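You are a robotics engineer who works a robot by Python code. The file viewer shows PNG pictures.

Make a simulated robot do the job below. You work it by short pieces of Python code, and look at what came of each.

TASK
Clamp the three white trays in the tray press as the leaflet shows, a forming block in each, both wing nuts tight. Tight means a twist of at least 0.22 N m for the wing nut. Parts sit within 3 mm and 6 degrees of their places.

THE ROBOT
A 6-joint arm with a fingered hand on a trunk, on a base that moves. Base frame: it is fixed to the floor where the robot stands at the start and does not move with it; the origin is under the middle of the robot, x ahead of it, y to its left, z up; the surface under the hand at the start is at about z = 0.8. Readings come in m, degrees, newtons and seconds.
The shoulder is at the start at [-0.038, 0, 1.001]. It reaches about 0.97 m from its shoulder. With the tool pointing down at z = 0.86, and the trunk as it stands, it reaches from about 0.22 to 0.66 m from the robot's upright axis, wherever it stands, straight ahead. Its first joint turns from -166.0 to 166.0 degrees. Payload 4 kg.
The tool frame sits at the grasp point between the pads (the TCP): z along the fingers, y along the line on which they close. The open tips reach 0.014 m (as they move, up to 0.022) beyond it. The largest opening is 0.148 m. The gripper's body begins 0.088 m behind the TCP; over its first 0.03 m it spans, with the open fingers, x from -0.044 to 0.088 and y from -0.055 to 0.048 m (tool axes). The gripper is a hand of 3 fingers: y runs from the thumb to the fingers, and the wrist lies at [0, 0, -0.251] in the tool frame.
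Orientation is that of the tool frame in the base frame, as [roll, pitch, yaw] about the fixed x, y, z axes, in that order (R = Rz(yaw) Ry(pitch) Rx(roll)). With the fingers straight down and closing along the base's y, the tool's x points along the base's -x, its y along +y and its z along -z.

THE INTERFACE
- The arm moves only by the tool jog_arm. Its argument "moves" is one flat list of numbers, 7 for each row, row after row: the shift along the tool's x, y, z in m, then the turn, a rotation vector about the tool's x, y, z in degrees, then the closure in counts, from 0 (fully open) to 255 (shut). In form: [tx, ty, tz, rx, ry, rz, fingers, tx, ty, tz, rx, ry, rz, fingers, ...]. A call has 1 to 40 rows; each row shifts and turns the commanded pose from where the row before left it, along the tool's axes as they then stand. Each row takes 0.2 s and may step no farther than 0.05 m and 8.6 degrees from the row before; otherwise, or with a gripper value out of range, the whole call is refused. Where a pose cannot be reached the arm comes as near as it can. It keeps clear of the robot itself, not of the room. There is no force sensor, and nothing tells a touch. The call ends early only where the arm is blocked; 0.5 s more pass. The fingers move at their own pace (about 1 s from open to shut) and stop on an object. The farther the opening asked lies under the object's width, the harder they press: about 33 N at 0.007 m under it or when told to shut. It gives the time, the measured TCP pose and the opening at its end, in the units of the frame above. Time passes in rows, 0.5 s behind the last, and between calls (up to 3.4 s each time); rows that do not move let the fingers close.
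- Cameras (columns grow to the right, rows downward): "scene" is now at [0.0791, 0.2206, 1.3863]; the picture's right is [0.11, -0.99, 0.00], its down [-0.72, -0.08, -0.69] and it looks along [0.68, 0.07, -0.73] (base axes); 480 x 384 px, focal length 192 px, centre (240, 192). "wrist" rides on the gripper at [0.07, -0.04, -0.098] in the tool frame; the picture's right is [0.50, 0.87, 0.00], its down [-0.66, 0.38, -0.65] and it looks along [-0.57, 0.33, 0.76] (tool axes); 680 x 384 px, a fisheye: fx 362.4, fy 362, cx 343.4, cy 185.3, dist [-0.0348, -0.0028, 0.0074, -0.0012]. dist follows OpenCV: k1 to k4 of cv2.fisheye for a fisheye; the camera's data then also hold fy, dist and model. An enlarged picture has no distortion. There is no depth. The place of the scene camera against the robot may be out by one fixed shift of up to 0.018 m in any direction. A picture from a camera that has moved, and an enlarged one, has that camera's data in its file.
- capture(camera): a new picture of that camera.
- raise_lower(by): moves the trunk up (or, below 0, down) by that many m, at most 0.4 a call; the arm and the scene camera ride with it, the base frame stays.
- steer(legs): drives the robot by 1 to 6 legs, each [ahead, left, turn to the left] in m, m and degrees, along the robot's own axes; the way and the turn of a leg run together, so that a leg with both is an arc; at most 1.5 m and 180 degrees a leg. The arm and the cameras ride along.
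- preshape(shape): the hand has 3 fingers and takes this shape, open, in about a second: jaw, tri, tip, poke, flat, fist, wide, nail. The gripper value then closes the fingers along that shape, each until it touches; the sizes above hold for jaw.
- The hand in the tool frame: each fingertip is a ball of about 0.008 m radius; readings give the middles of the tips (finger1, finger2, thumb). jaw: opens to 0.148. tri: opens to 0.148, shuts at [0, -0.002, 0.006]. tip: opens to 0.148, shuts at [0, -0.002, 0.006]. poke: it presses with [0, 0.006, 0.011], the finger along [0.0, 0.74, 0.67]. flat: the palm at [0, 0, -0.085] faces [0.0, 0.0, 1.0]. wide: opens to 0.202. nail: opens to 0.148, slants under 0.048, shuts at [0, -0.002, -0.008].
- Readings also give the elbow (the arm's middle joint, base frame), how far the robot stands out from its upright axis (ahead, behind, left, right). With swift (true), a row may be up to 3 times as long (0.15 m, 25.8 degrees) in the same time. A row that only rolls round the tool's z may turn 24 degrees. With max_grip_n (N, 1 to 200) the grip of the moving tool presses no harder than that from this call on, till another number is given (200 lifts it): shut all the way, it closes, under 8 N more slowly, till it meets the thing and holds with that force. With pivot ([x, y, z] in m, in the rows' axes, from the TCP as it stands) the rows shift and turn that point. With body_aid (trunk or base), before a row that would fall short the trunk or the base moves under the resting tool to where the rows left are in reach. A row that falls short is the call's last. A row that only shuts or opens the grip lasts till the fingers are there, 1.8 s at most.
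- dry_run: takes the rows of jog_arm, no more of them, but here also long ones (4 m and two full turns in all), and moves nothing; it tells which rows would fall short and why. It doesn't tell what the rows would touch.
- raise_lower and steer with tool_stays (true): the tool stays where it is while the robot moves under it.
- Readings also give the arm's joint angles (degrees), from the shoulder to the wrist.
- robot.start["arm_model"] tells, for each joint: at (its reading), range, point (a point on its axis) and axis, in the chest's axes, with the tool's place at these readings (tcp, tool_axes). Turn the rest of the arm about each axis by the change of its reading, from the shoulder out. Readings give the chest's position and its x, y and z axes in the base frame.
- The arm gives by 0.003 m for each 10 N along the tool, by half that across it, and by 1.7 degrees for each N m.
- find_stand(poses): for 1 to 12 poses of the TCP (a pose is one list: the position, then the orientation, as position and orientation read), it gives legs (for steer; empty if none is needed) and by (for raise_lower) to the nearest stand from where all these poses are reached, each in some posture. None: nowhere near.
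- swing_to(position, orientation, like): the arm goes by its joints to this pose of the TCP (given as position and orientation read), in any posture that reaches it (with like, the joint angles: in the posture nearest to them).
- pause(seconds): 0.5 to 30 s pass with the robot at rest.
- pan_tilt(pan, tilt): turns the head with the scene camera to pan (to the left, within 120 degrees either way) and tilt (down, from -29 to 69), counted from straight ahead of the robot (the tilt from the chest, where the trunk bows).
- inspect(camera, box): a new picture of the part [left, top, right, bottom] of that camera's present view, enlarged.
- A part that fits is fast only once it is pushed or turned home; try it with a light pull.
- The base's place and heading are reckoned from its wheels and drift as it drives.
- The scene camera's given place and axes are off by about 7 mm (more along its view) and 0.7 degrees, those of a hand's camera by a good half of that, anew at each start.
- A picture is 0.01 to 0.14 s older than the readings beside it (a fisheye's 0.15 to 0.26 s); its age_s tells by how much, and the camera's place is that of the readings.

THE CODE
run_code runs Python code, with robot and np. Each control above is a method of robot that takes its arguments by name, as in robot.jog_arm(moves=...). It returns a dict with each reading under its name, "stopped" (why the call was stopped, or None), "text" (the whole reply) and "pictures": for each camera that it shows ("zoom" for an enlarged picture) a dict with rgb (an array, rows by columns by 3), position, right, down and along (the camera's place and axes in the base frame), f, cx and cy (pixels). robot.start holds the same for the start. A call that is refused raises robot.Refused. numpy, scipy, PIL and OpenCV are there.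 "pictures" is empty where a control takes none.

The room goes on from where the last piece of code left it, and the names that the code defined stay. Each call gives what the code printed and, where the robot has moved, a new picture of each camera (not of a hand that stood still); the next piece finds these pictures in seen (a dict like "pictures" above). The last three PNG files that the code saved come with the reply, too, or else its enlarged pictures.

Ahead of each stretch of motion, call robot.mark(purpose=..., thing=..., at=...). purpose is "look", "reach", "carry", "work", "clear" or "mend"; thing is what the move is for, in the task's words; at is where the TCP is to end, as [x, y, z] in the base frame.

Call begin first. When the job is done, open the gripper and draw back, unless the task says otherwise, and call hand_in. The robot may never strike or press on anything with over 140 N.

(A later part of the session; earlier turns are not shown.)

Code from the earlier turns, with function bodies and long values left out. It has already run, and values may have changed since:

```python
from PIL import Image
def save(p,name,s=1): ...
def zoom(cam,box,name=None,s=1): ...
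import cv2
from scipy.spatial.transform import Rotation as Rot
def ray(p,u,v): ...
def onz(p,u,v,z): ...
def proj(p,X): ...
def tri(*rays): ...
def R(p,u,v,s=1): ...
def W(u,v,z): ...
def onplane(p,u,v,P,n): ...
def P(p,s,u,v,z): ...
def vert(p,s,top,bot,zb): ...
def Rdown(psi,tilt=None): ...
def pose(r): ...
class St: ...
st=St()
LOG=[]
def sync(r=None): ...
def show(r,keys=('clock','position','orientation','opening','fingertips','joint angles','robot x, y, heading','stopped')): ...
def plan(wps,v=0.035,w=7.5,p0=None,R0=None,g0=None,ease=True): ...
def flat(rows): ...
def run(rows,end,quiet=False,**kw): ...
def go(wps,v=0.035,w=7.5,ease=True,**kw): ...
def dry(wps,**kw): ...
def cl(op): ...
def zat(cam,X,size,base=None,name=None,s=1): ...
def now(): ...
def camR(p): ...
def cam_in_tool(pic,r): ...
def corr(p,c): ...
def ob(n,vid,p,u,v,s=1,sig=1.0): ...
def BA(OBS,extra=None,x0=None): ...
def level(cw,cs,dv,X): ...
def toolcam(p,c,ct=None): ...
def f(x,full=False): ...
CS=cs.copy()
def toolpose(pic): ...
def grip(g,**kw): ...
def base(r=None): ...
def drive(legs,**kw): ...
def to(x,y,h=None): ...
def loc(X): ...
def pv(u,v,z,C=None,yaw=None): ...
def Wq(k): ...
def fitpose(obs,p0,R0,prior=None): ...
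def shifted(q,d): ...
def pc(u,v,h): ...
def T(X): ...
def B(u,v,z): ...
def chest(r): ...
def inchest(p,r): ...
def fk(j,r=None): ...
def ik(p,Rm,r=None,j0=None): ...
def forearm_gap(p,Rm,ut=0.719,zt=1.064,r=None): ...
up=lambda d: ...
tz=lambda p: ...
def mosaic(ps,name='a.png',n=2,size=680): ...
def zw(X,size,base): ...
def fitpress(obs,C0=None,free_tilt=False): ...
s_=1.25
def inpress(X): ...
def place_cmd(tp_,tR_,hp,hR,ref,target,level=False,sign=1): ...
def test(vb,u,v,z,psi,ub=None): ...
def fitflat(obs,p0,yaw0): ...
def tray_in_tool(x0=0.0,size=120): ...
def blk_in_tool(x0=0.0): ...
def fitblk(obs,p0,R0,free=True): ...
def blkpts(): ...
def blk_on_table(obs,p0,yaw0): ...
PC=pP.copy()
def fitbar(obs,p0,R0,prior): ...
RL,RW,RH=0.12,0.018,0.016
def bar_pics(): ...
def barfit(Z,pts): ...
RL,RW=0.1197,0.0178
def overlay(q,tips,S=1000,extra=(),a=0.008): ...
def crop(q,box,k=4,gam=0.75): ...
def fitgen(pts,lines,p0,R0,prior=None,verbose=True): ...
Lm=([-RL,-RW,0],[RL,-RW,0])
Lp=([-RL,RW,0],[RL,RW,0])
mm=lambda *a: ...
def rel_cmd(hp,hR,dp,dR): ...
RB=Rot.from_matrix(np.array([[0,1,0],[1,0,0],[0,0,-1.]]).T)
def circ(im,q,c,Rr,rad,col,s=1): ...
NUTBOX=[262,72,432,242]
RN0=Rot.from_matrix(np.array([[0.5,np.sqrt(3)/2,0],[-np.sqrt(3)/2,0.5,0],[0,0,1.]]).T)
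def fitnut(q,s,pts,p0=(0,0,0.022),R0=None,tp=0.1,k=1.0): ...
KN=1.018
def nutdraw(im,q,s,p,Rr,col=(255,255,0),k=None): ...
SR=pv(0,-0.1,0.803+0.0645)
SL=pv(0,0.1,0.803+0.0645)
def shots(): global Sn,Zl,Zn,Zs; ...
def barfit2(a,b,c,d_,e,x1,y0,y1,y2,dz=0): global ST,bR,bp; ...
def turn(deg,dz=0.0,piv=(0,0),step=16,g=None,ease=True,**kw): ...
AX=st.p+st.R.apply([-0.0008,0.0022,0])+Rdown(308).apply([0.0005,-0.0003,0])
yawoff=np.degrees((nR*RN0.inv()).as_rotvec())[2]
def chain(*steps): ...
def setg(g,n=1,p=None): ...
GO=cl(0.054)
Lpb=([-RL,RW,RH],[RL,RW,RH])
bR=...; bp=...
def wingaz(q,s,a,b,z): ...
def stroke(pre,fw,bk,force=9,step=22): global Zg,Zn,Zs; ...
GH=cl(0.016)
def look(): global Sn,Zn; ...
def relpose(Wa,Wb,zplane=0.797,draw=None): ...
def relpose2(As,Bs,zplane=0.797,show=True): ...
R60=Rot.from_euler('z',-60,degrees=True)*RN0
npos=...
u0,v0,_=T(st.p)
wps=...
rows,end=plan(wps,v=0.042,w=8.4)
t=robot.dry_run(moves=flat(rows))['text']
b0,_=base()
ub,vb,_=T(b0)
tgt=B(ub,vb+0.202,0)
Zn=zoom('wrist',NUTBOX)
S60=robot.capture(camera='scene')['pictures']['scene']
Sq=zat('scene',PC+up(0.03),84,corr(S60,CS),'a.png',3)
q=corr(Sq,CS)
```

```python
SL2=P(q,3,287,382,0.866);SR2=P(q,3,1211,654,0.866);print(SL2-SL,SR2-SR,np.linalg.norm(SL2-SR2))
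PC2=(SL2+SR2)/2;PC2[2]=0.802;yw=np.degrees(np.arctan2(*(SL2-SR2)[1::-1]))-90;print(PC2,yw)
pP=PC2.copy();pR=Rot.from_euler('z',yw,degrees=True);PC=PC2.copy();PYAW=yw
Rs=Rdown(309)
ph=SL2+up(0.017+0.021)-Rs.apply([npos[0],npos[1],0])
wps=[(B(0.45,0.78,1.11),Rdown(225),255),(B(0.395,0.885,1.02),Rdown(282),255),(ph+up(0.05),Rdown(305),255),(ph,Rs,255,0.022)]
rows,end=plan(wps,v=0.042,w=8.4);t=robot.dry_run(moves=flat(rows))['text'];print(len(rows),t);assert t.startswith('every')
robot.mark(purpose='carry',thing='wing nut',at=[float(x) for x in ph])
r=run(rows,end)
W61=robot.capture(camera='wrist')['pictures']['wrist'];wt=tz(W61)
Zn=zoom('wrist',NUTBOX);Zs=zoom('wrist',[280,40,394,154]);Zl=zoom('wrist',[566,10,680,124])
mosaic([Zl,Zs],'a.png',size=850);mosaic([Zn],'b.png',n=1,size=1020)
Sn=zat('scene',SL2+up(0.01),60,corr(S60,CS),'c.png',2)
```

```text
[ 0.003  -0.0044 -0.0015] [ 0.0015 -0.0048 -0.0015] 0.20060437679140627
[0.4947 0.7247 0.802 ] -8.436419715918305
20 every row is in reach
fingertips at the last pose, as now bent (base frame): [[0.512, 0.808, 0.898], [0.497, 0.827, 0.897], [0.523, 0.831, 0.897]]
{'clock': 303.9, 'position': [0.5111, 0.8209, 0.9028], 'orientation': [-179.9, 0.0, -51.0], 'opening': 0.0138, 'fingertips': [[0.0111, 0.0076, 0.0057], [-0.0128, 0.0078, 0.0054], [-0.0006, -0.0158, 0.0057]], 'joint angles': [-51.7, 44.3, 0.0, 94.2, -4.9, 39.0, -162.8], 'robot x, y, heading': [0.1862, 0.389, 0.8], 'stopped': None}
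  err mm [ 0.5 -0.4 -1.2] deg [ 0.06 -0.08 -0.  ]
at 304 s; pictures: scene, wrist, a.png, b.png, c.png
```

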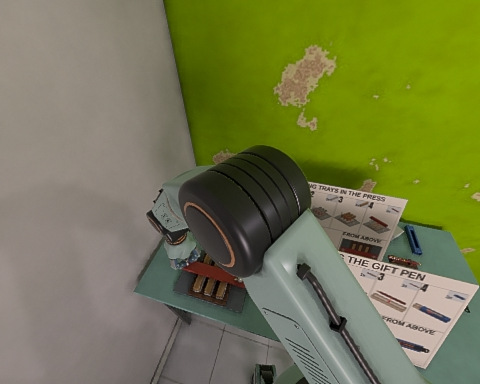

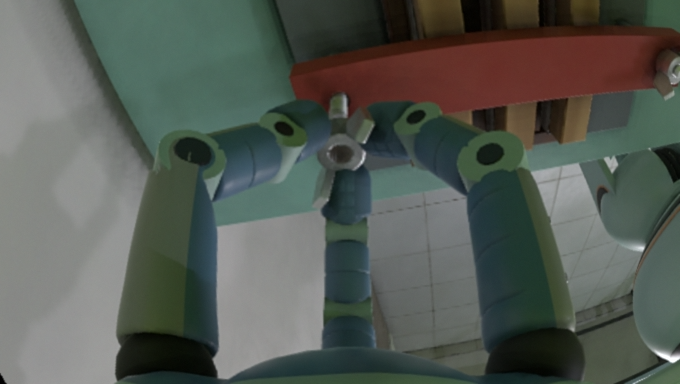

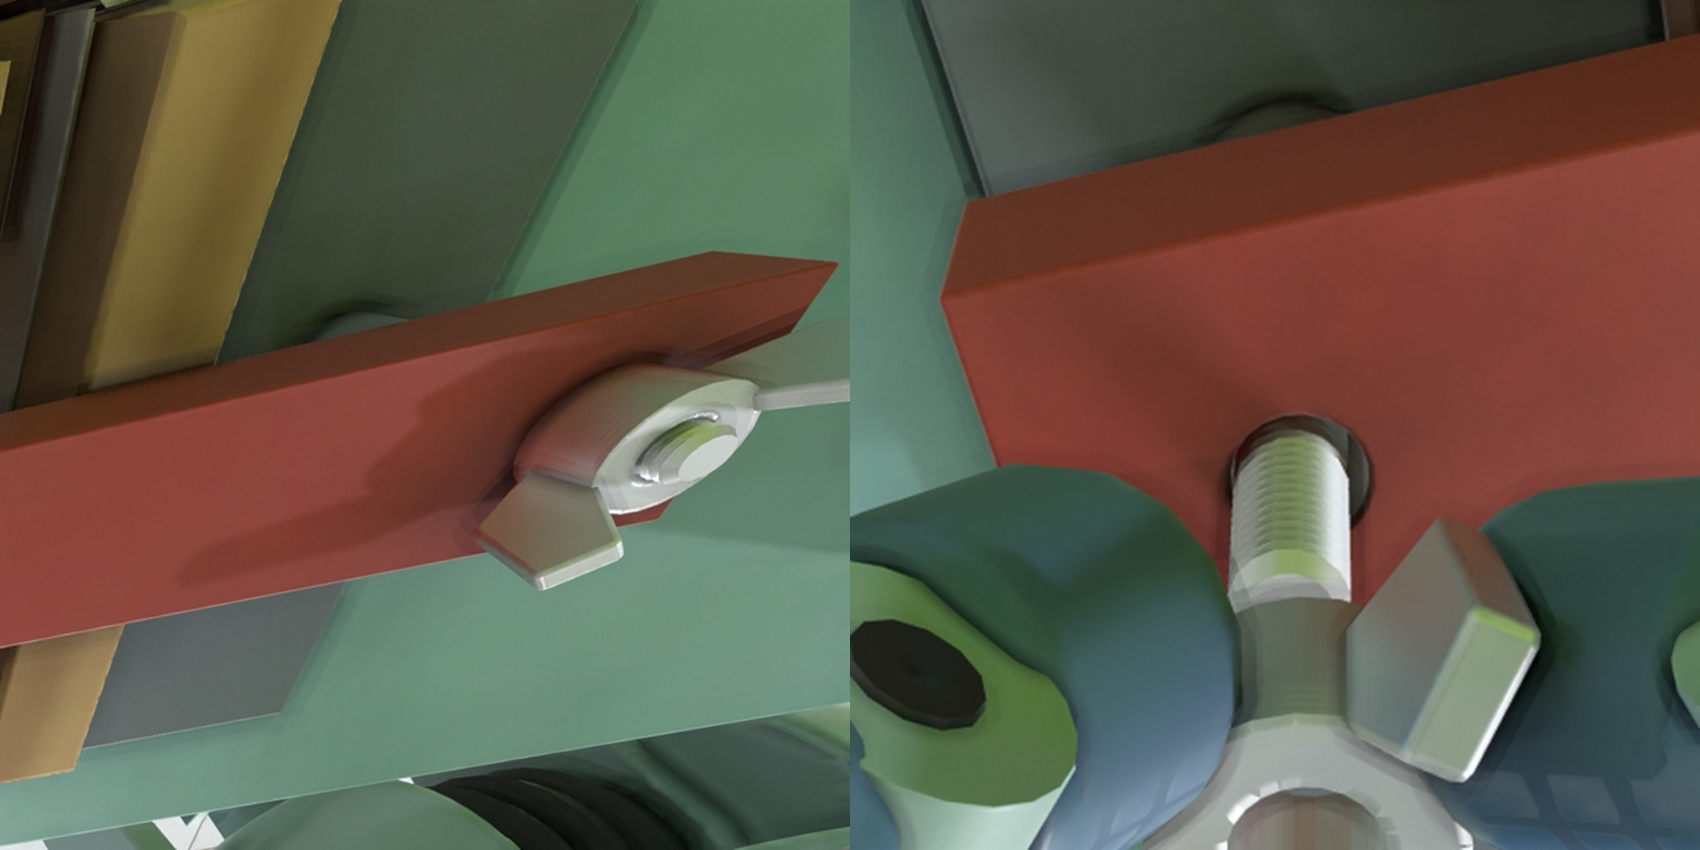

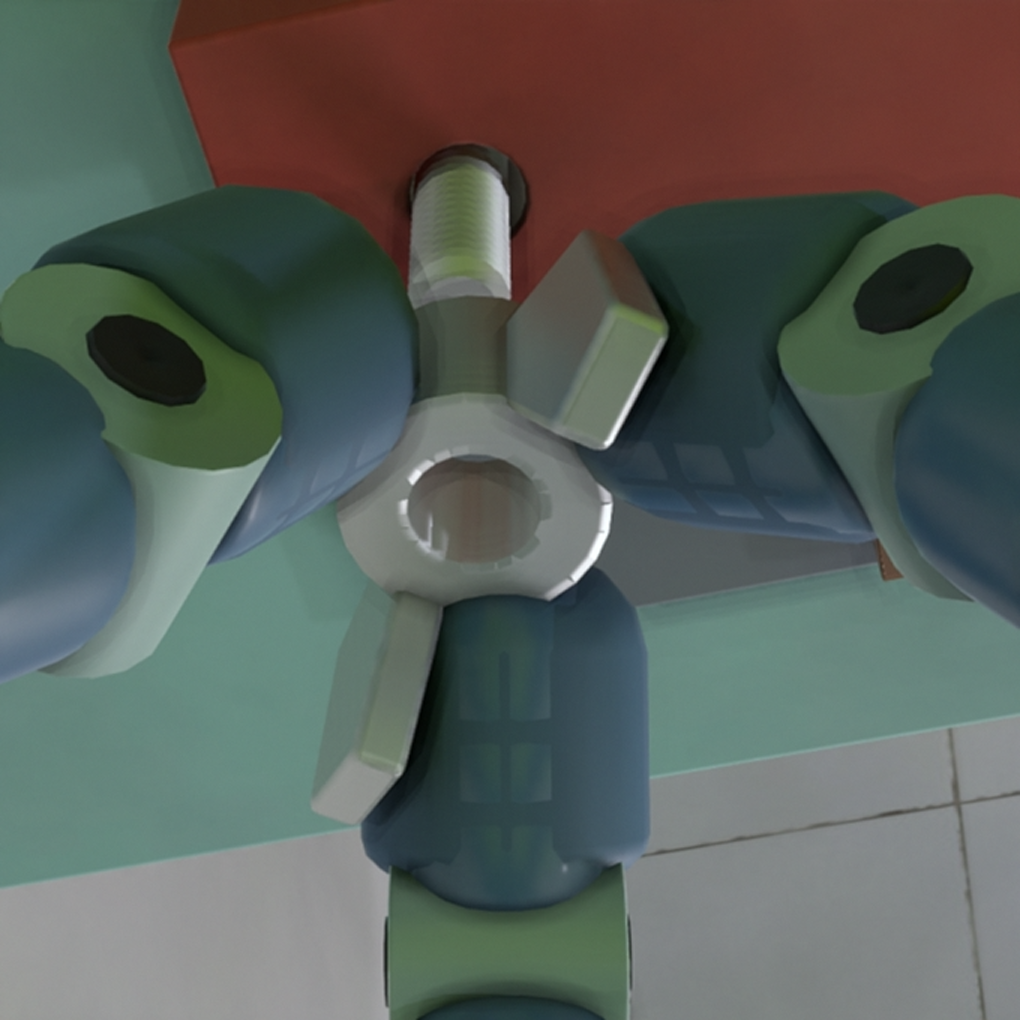

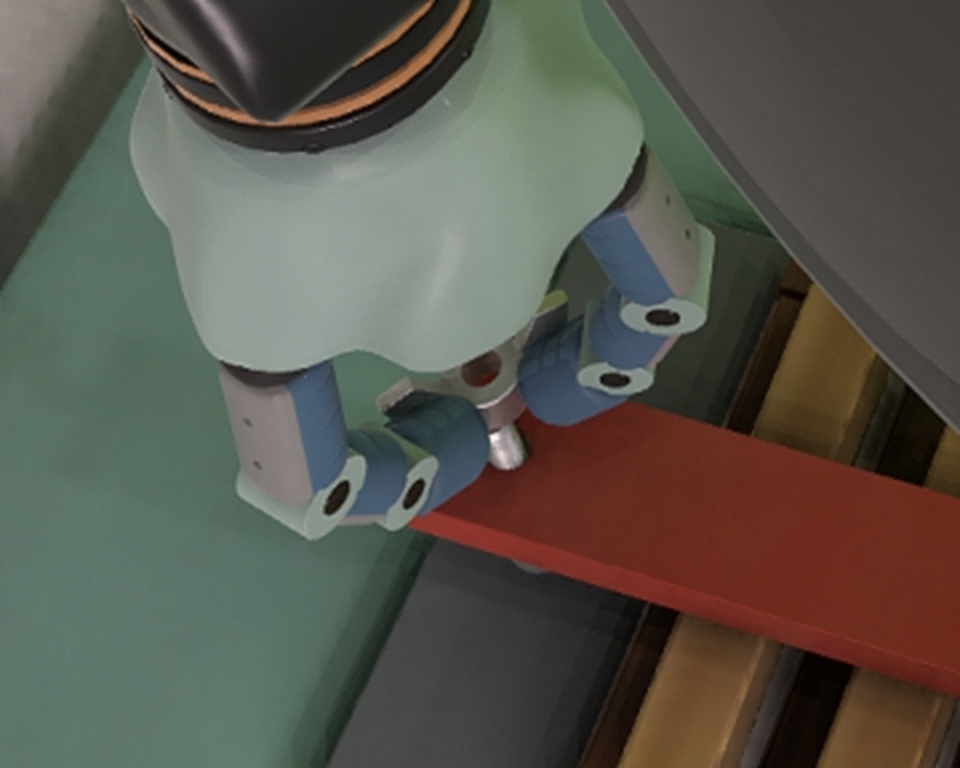

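```python
zl,zs=tz(Zl),tz(Zs);tp_,tR_=pose(st.last)
p0=tR_.inv().apply(pv(0,0,0.849)-tp_);R0=tR_.inv()*pR*RB
def barfitL(a,b,e,y0,c_,d_,f_,y1,y2,hole=None,p0=None,R0=None,verbose=True):
    global bp,bR
    zl,zs=tz(Zl),tz(Zs);o=lambda t:(t[0]-850,t[1])
    pts=[(zs,s_,*o(a),[RL,RW,0],1.5),(zs,s_,*o(b),[RL,RW,RH],1.5),(zl,s_,*c_,[-RL,RW,0],2),(zl,s_,*d_,[-RL,RW,RH],2)]+([(zl,s_,*f_,[-RL,-RW,0],2)] if f_ else [])+([(zs,s_,*o(hole),[0.1,0,0],2)] if hole else [])
    bp,bR=fitgen(pts,[(zs,s_,*o(e),[RL,-RW,0],[RL,RW,0],1.5),(zs,s_,850,y0,*Lp,1.5),(zl,s_,0,y1,*Lp,2),(zl,s_,0,y2,*Lm,2)],bp if p0 is None else p0,bR if R0 is None else R0,prior=[0.02,0.02,0.02,0.006,0.006,0.05],verbose=verbose)
barfitL((941,299),(967,202),(998,466),130,(838,263),(714,251),(660,519),450,645,(1301,477),p0,R0)
print('bar',bp*1e3,np.degrees((bR*R0.inv()).as_rotvec()),'hole',(bp+bR.apply([0.1,0,0]))*1e3,'base z',tp_+tR_.apply(bp))
ax=bR.apply([0,0,1]);print(ax)
for h in (0.014,0.015,0.016,0.017):
    X=onplane(zs,(1289-850)/s_,617/s_,bp-h*ax,ax);print(h,X*1e3,bR.inv().apply(X-bp)*1e3)
npos,nR=fitnut(tz(Zn),1.5,dict(c=(474,509),otR=(614,304),otRf=(668,328),itR=(555,428),itRf=(606,449),itL=(357,754),itLf=(403,773),otL=(309,807),otLf=(356,826),olR=(586,229)),p0=(0,0,0.021),R0=R60,tp=0.1,k=KN)
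print('nut axis',nR.apply([0,0,1]))
ST=onplane(zs,(1289-850)/s_,617/s_,bp-0.0157*ax,ax);STb=bR.inv().apply(ST-bp)
im=cv2.resize(Zn['rgb'].astype(np.uint8),(1020,1020),interpolation=cv2.INTER_CUBIC).copy();nutdraw(im,tz(Zn),1.5,npos,nR)
circ(im,tz(Zn),ST,bR,0.00315,(0,255,255),1.5);circ(im,tz(Zn),ST+0.0157*ax,bR,0.004,(0,255,255),1.5);circ(im,tz(Zn),bp+bR.apply([0.1,0,0]),bR,0.005,(255,0,255),1.5)
Image.fromarray(im).save('a.png')
```

```text
res [ 0.1 -0.2  0.3 -0.   1.4 -0.3 -1.6 -0.2 -0.3  0.1 -0.7  1.3 -0.4 -0.9  0.4  1.1 -0.  -0.1 -0.   0.2  0.8 -0. ]
bar [63.8818 72.4018 52.8593] [ 0.0808  0.2709 -0.1168] hole [-3.9078 -1.1131 53.2042] base z [0.4951 0.7257 0.8498]
[0.0047 0.0003 1.    ]
0.014 [-6.3278 -0.4641 39.2153] [101.1151  -2.1735 -14.    ]
0.015 [-5.8091 -0.748  38.2129] [100.9687  -1.5964 -15.    ]
0.016 [-5.2903 -1.0319 37.2106] [100.8223  -1.0193 -16.    ]
0.017 [-4.7715 -1.3159 36.2082] [100.6759  -0.4422 -17.    ]
res [ 0.5 -0.7  0.5  0.6  0.8  0.7 -1.  -0.9  0.2 -0.2 -1.4 -0.3 -0.3 -0.9  0.7  1.3  0.6  0.2 -0.6  0.2 -0.1 -0.  -0.  -0.2  0.  -0. ]
nut base [-2.55 -0.96 20.2 ] tilt/yaw [ -0.96  -0.33 -63.79]
nut axis [0.0037 0.0163 0.9999]
at 304 s; pictures: a.png
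```

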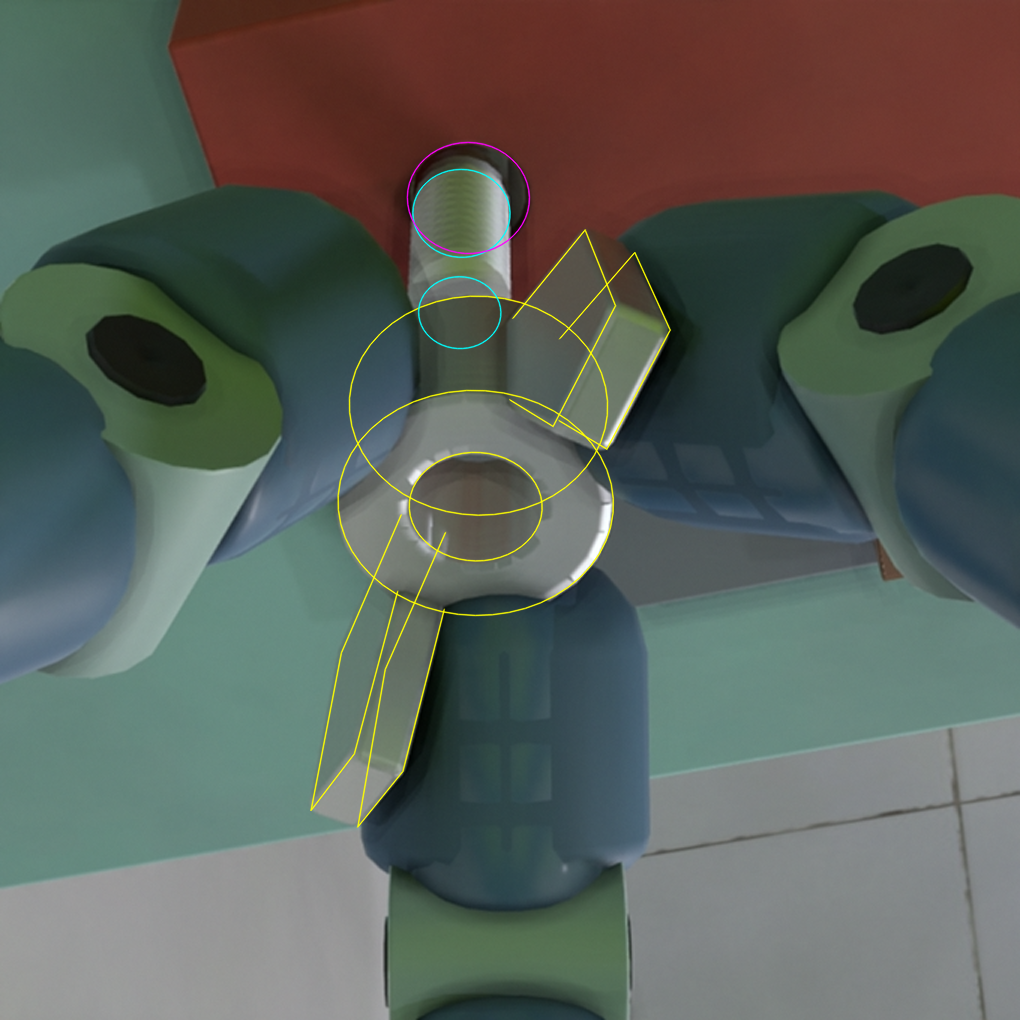

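```python
ST=onplane(zs,(1289-850)/s_,617/s_,bp-0.0165*ax,ax);STb=bR.inv().apply(ST-bp);BIAS=np.array([0.00035,-0.0002,0])
d=ST+BIAS-ax*0.002-npos;print(d)
pn=st.p+st.R.apply(d)
robot.mark(purpose='carry',thing='wing nut',at=[float(x) for x in pn])
r=go([(pn,None,255,0.004)])
def shotsL():
    global Zn,Zs,Zl,Sn
    Zn=zoom('wrist',NUTBOX);Zs=zoom('wrist',[276,40,390,154]);Zl=zoom('wrist',[566,10,680,124])
    mosaic([Zl,Zs],'a.png',size=850);mosaic([Zn],'b.png',n=1,size=1020)
    Sn=zat('scene',SL2+up(0.01),60,corr(S60,CS),'c.png',2)
shotsL()
```

```text
[-0.0021 -0.0004  0.0145]
{'clock': 305.2, 'position': [0.5099, 0.824, 0.8896], 'orientation': [-179.8, 0.0, -51.1], 'opening': 0.0138, 'fingertips': [[0.0111, 0.0076, 0.0057], [-0.0128, 0.0078, 0.0054], [-0.0006, -0.0158, 0.0057]], 'joint angles': [-51.9, 46.0, 0.0, 93.6, -5.0, 37.9, -162.4], 'robot x, y, heading': [0.1862, 0.389, 0.8], 'stopped': None}
  err mm [0.4 0.8 0.1] deg [ 0.13 -0.16 -0.1 ]
at 305 s; pictures: scene, wrist, a.png, b.png, c.png
```

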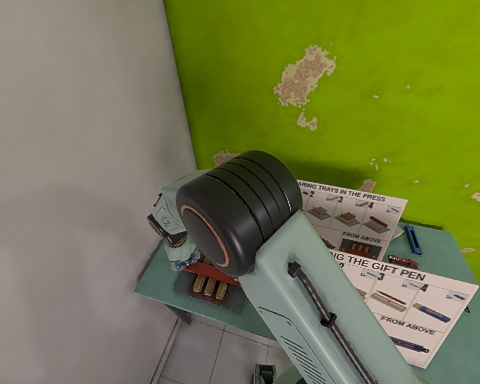

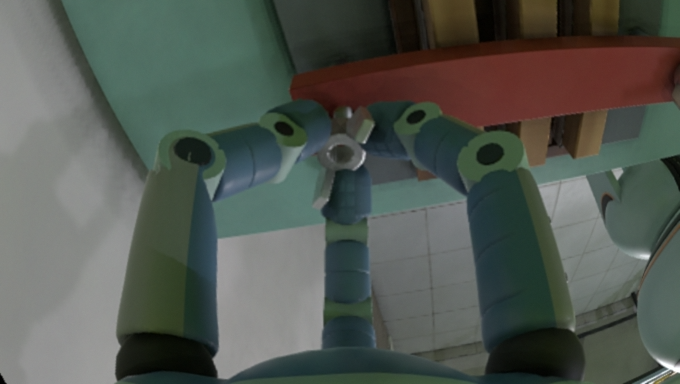

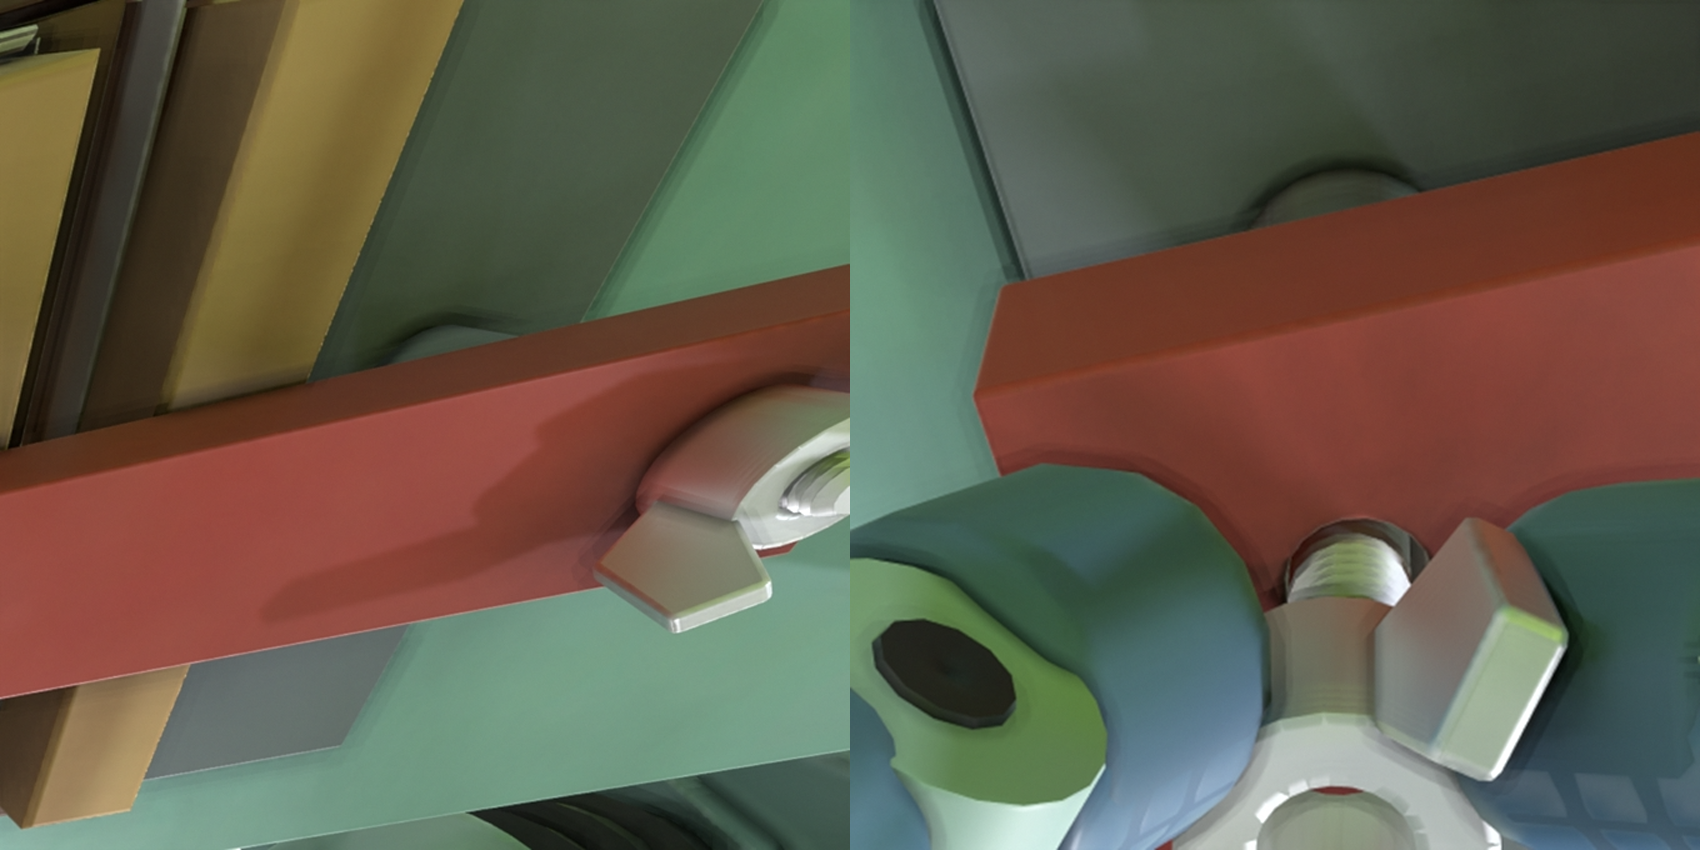

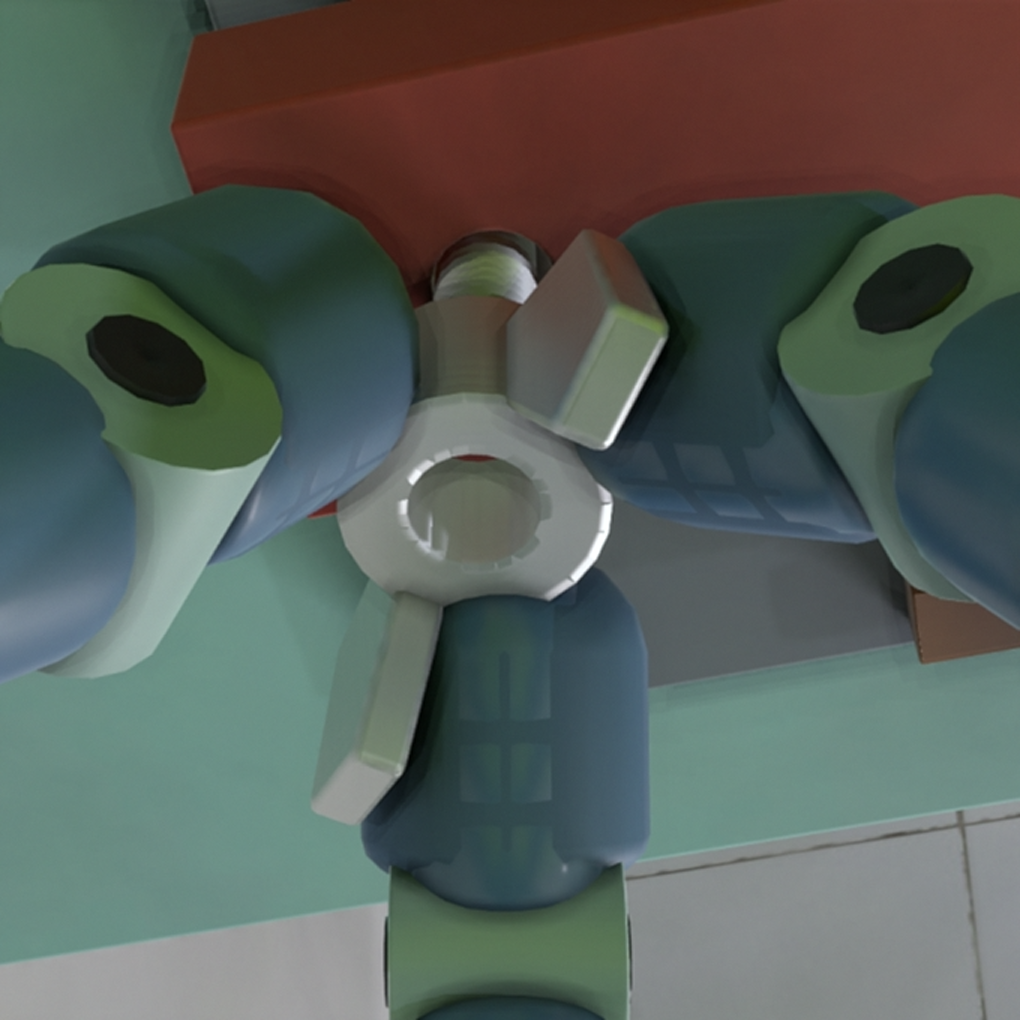

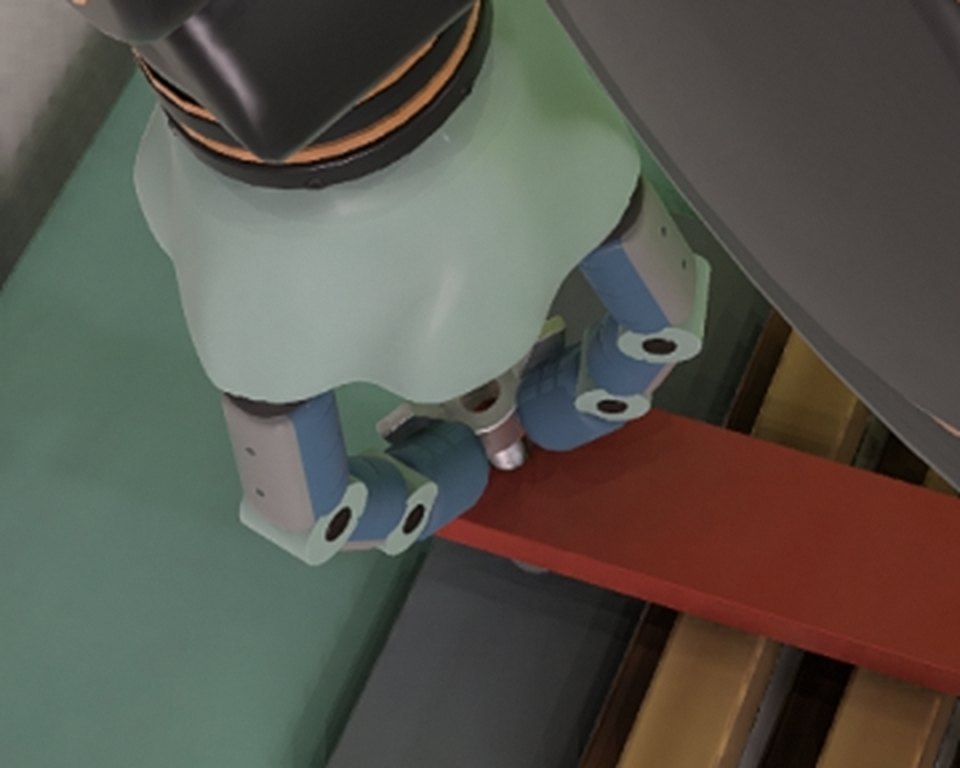

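```python
zl,zs=tz(Zl),tz(Zs)
bp,bR=fitgen([(zs,s_,974-850,396,[RL,RW,0],1.5),(zs,s_,1002-850,286,[RL,RW,RH],1.5)],[(zs,s_,1002-850,475,[RL,-RW,0],[RL,RW,0],1.5),(zs,s_,850,242,*Lp,1.5),(zs,s_,850,132,*Lpb,1.5),(zl,s_,0,493,*Lp,1.5),(zl,s_,850,311,*Lp,1.5),(zl,s_,0,697,*Lm,1.5),(zl,s_,600,587,*Lm,1.5),(zl,s_,850,263,*Lpb,1.5)],bp-d,bR,prior=[0.003,0.003,0.0015,0.002,0.002,0.01])
ST=bp+bR.apply(STb);print('stud top',ST*1e3,'nut',npos*1e3,'offset',(ST+BIAS-npos)*1e3)
im=cv2.resize(Zn['rgb'].astype(np.uint8),(1020,1020),interpolation=cv2.INTER_CUBIC).copy();nutdraw(im,tz(Zn),1.5,npos,nR)
circ(im,tz(Zn),ST,bR,0.00315,(0,255,255),1.5);circ(im,tz(Zn),ST+0.0165*ax,bR,0.004,(0,255,255),1.5);circ(im,tz(Zn),bp+bR.apply([0.1,0,0]),bR,0.005,(255,0,255),1.5)
Image.fromarray(im).save('a.png')
```

```text
res [ 0.1  0.4  0.2  0.1  0.2 -0.6 -0.1  0.5  0.2  0.2 -0.2 -0.  -0.4  0.4 -0.2 -0.   0.   0.3]
stud top [-3.8945  0.2766 21.9684] nut [-2.5466 -0.9624 20.1964] offset [-0.9979  1.039   1.772 ]
at 305 s; pictures: a.png
```

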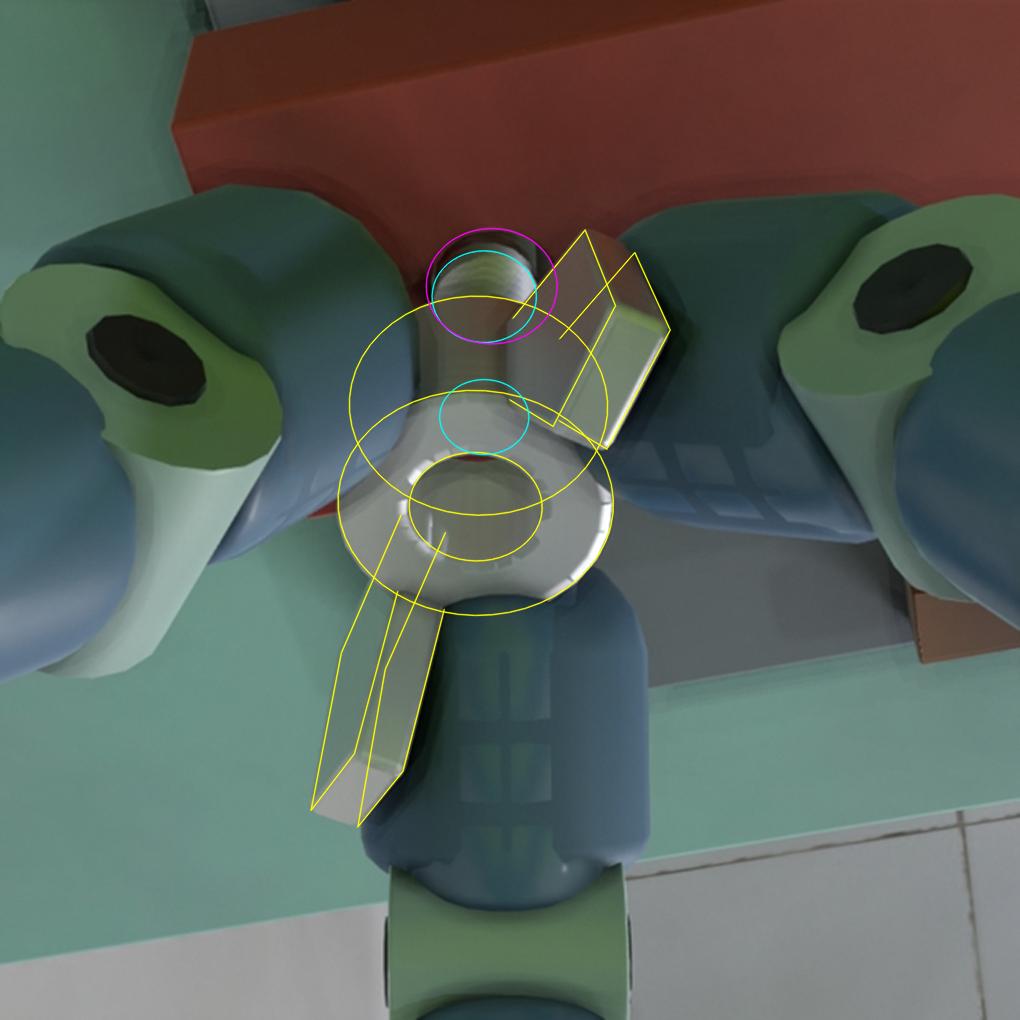

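```python
p1=st.p+st.R.apply([-0.0012,0.00115,0.0003]);pn=p1+st.R.apply([0,0,0.0048])
robot.mark(purpose='carry',thing='wing nut',at=[float(x) for x in pn])
rows,end=chain(lambda:plan([(p1,None,255,0.001)],ease=False),lambda:plan([(pn,None,255,0.0016)],ease=False))
r=run(rows,end);shotsL()
```

```text
{'clock': 306.5, 'position': [0.5074, 0.824, 0.8839], 'orientation': [-179.8, 0.0, -51.1], 'opening': 0.0137, 'fingertips': [[0.0111, 0.0076, 0.0057], [-0.0128, 0.0078, 0.0054], [-0.0006, -0.0158, 0.0057]], 'joint angles': [-52.0, 46.5, 0.0, 93.8, -5.1, 37.2, -162.1], 'robot x, y, heading': [0.1862, 0.389, 0.8], 'stopped': None}
  err mm [-0.5  0.5 -0.5] deg [ 0.13 -0.16 -0.1 ]
at 307 s; pictures: scene, wrist, a.png, b.png, c.png
```

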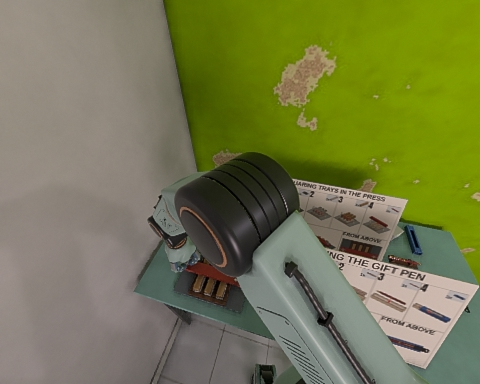

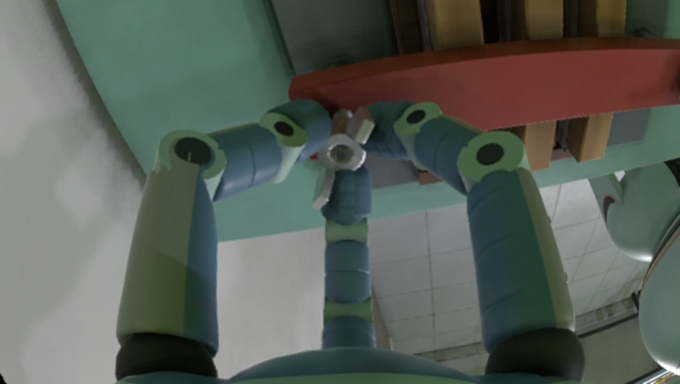

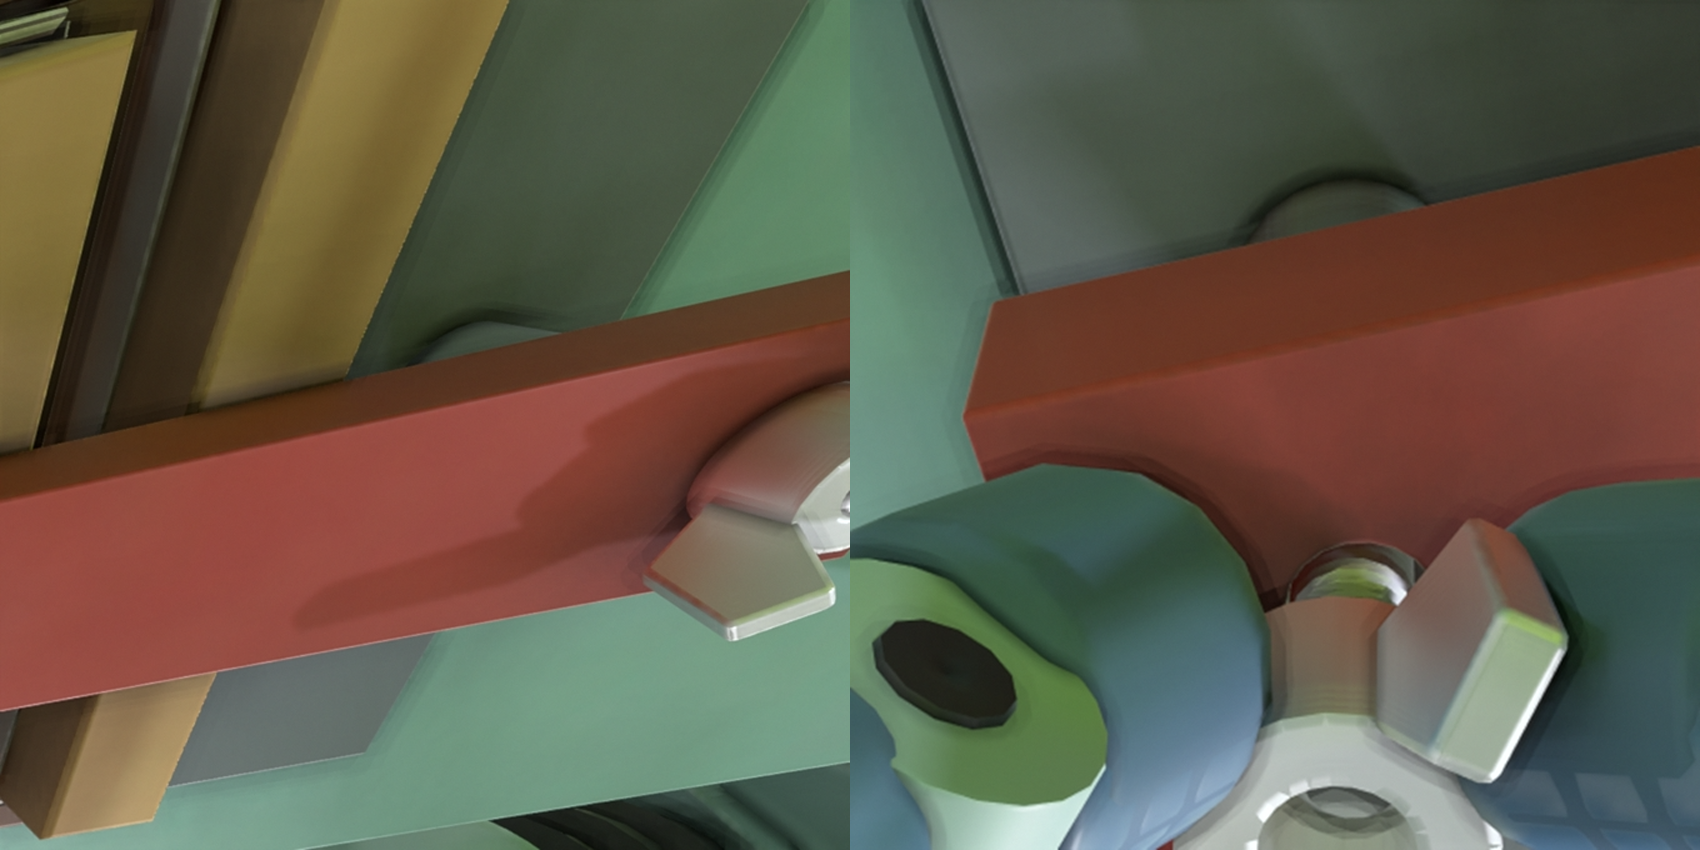

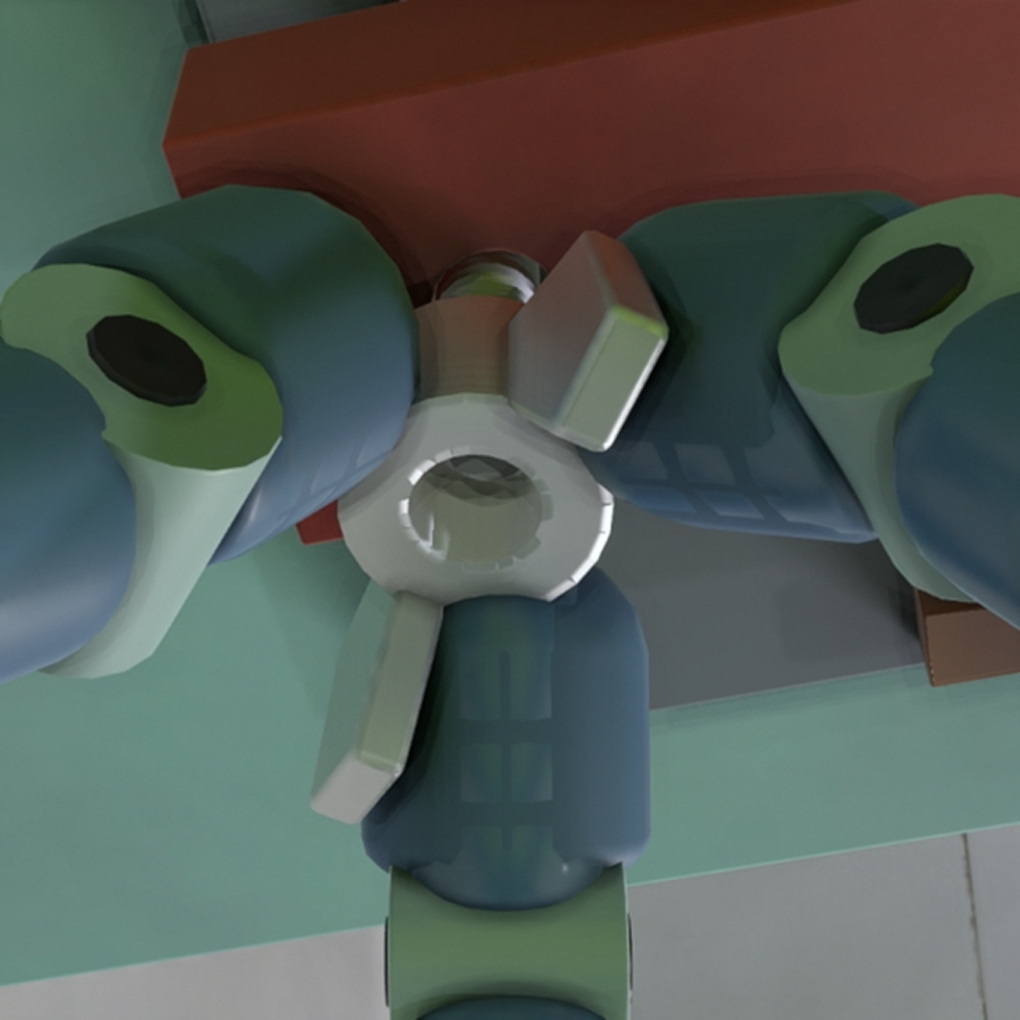

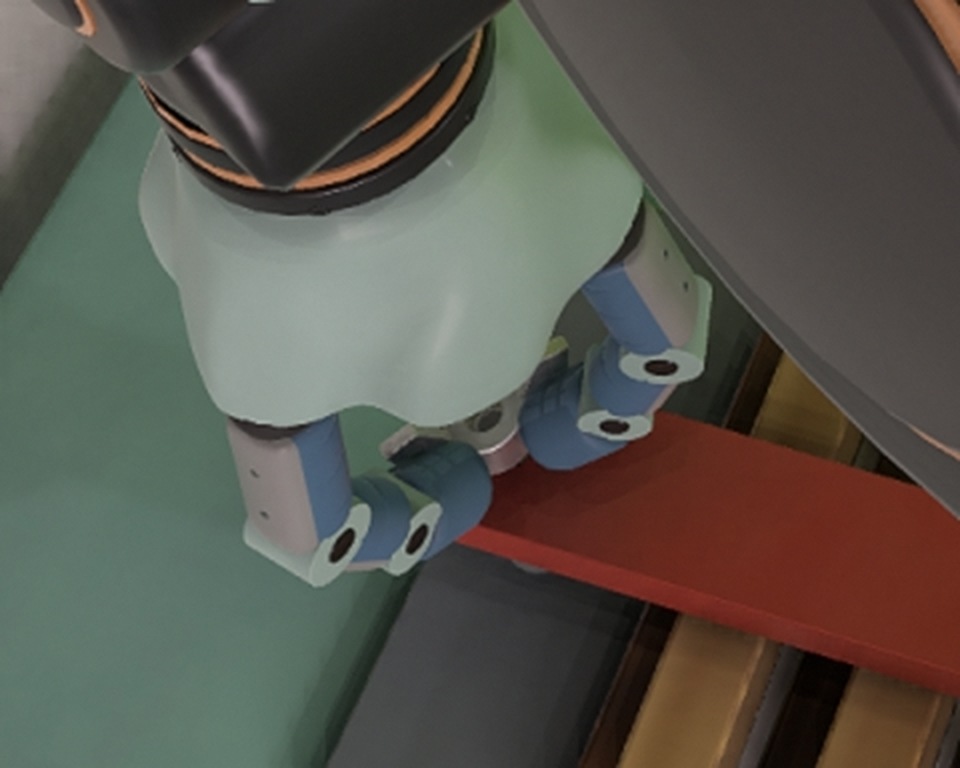

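```python
S26=S60; SRc=SL2
shotsL()
print(AX, yawoff, GO, GH, BIAS)
for l in LOG[-4:]: print(l['clock'],l['position'],l['orientation'],l['opening'])
```

```text
[0.481  0.6305 0.877 ] -9.092868200143709 161.95945945945945 227.43243243243242 [ 0.0003 -0.0002  0.    ]
299.5 [0.6022, 0.5388, 1.1404] [-179.9, -0.1, 165.6] 0.0145
303.9 [0.5111, 0.8209, 0.9028] [-179.9, 0.0, -51.0] 0.0138
305.2 [0.5099, 0.824, 0.8896] [-179.8, 0.0, -51.1] 0.0138
306.5 [0.5074, 0.824, 0.8839] [-179.8, 0.0, -51.1] 0.0137
at 307 s; pictures: a.png, b.png, c.png
```

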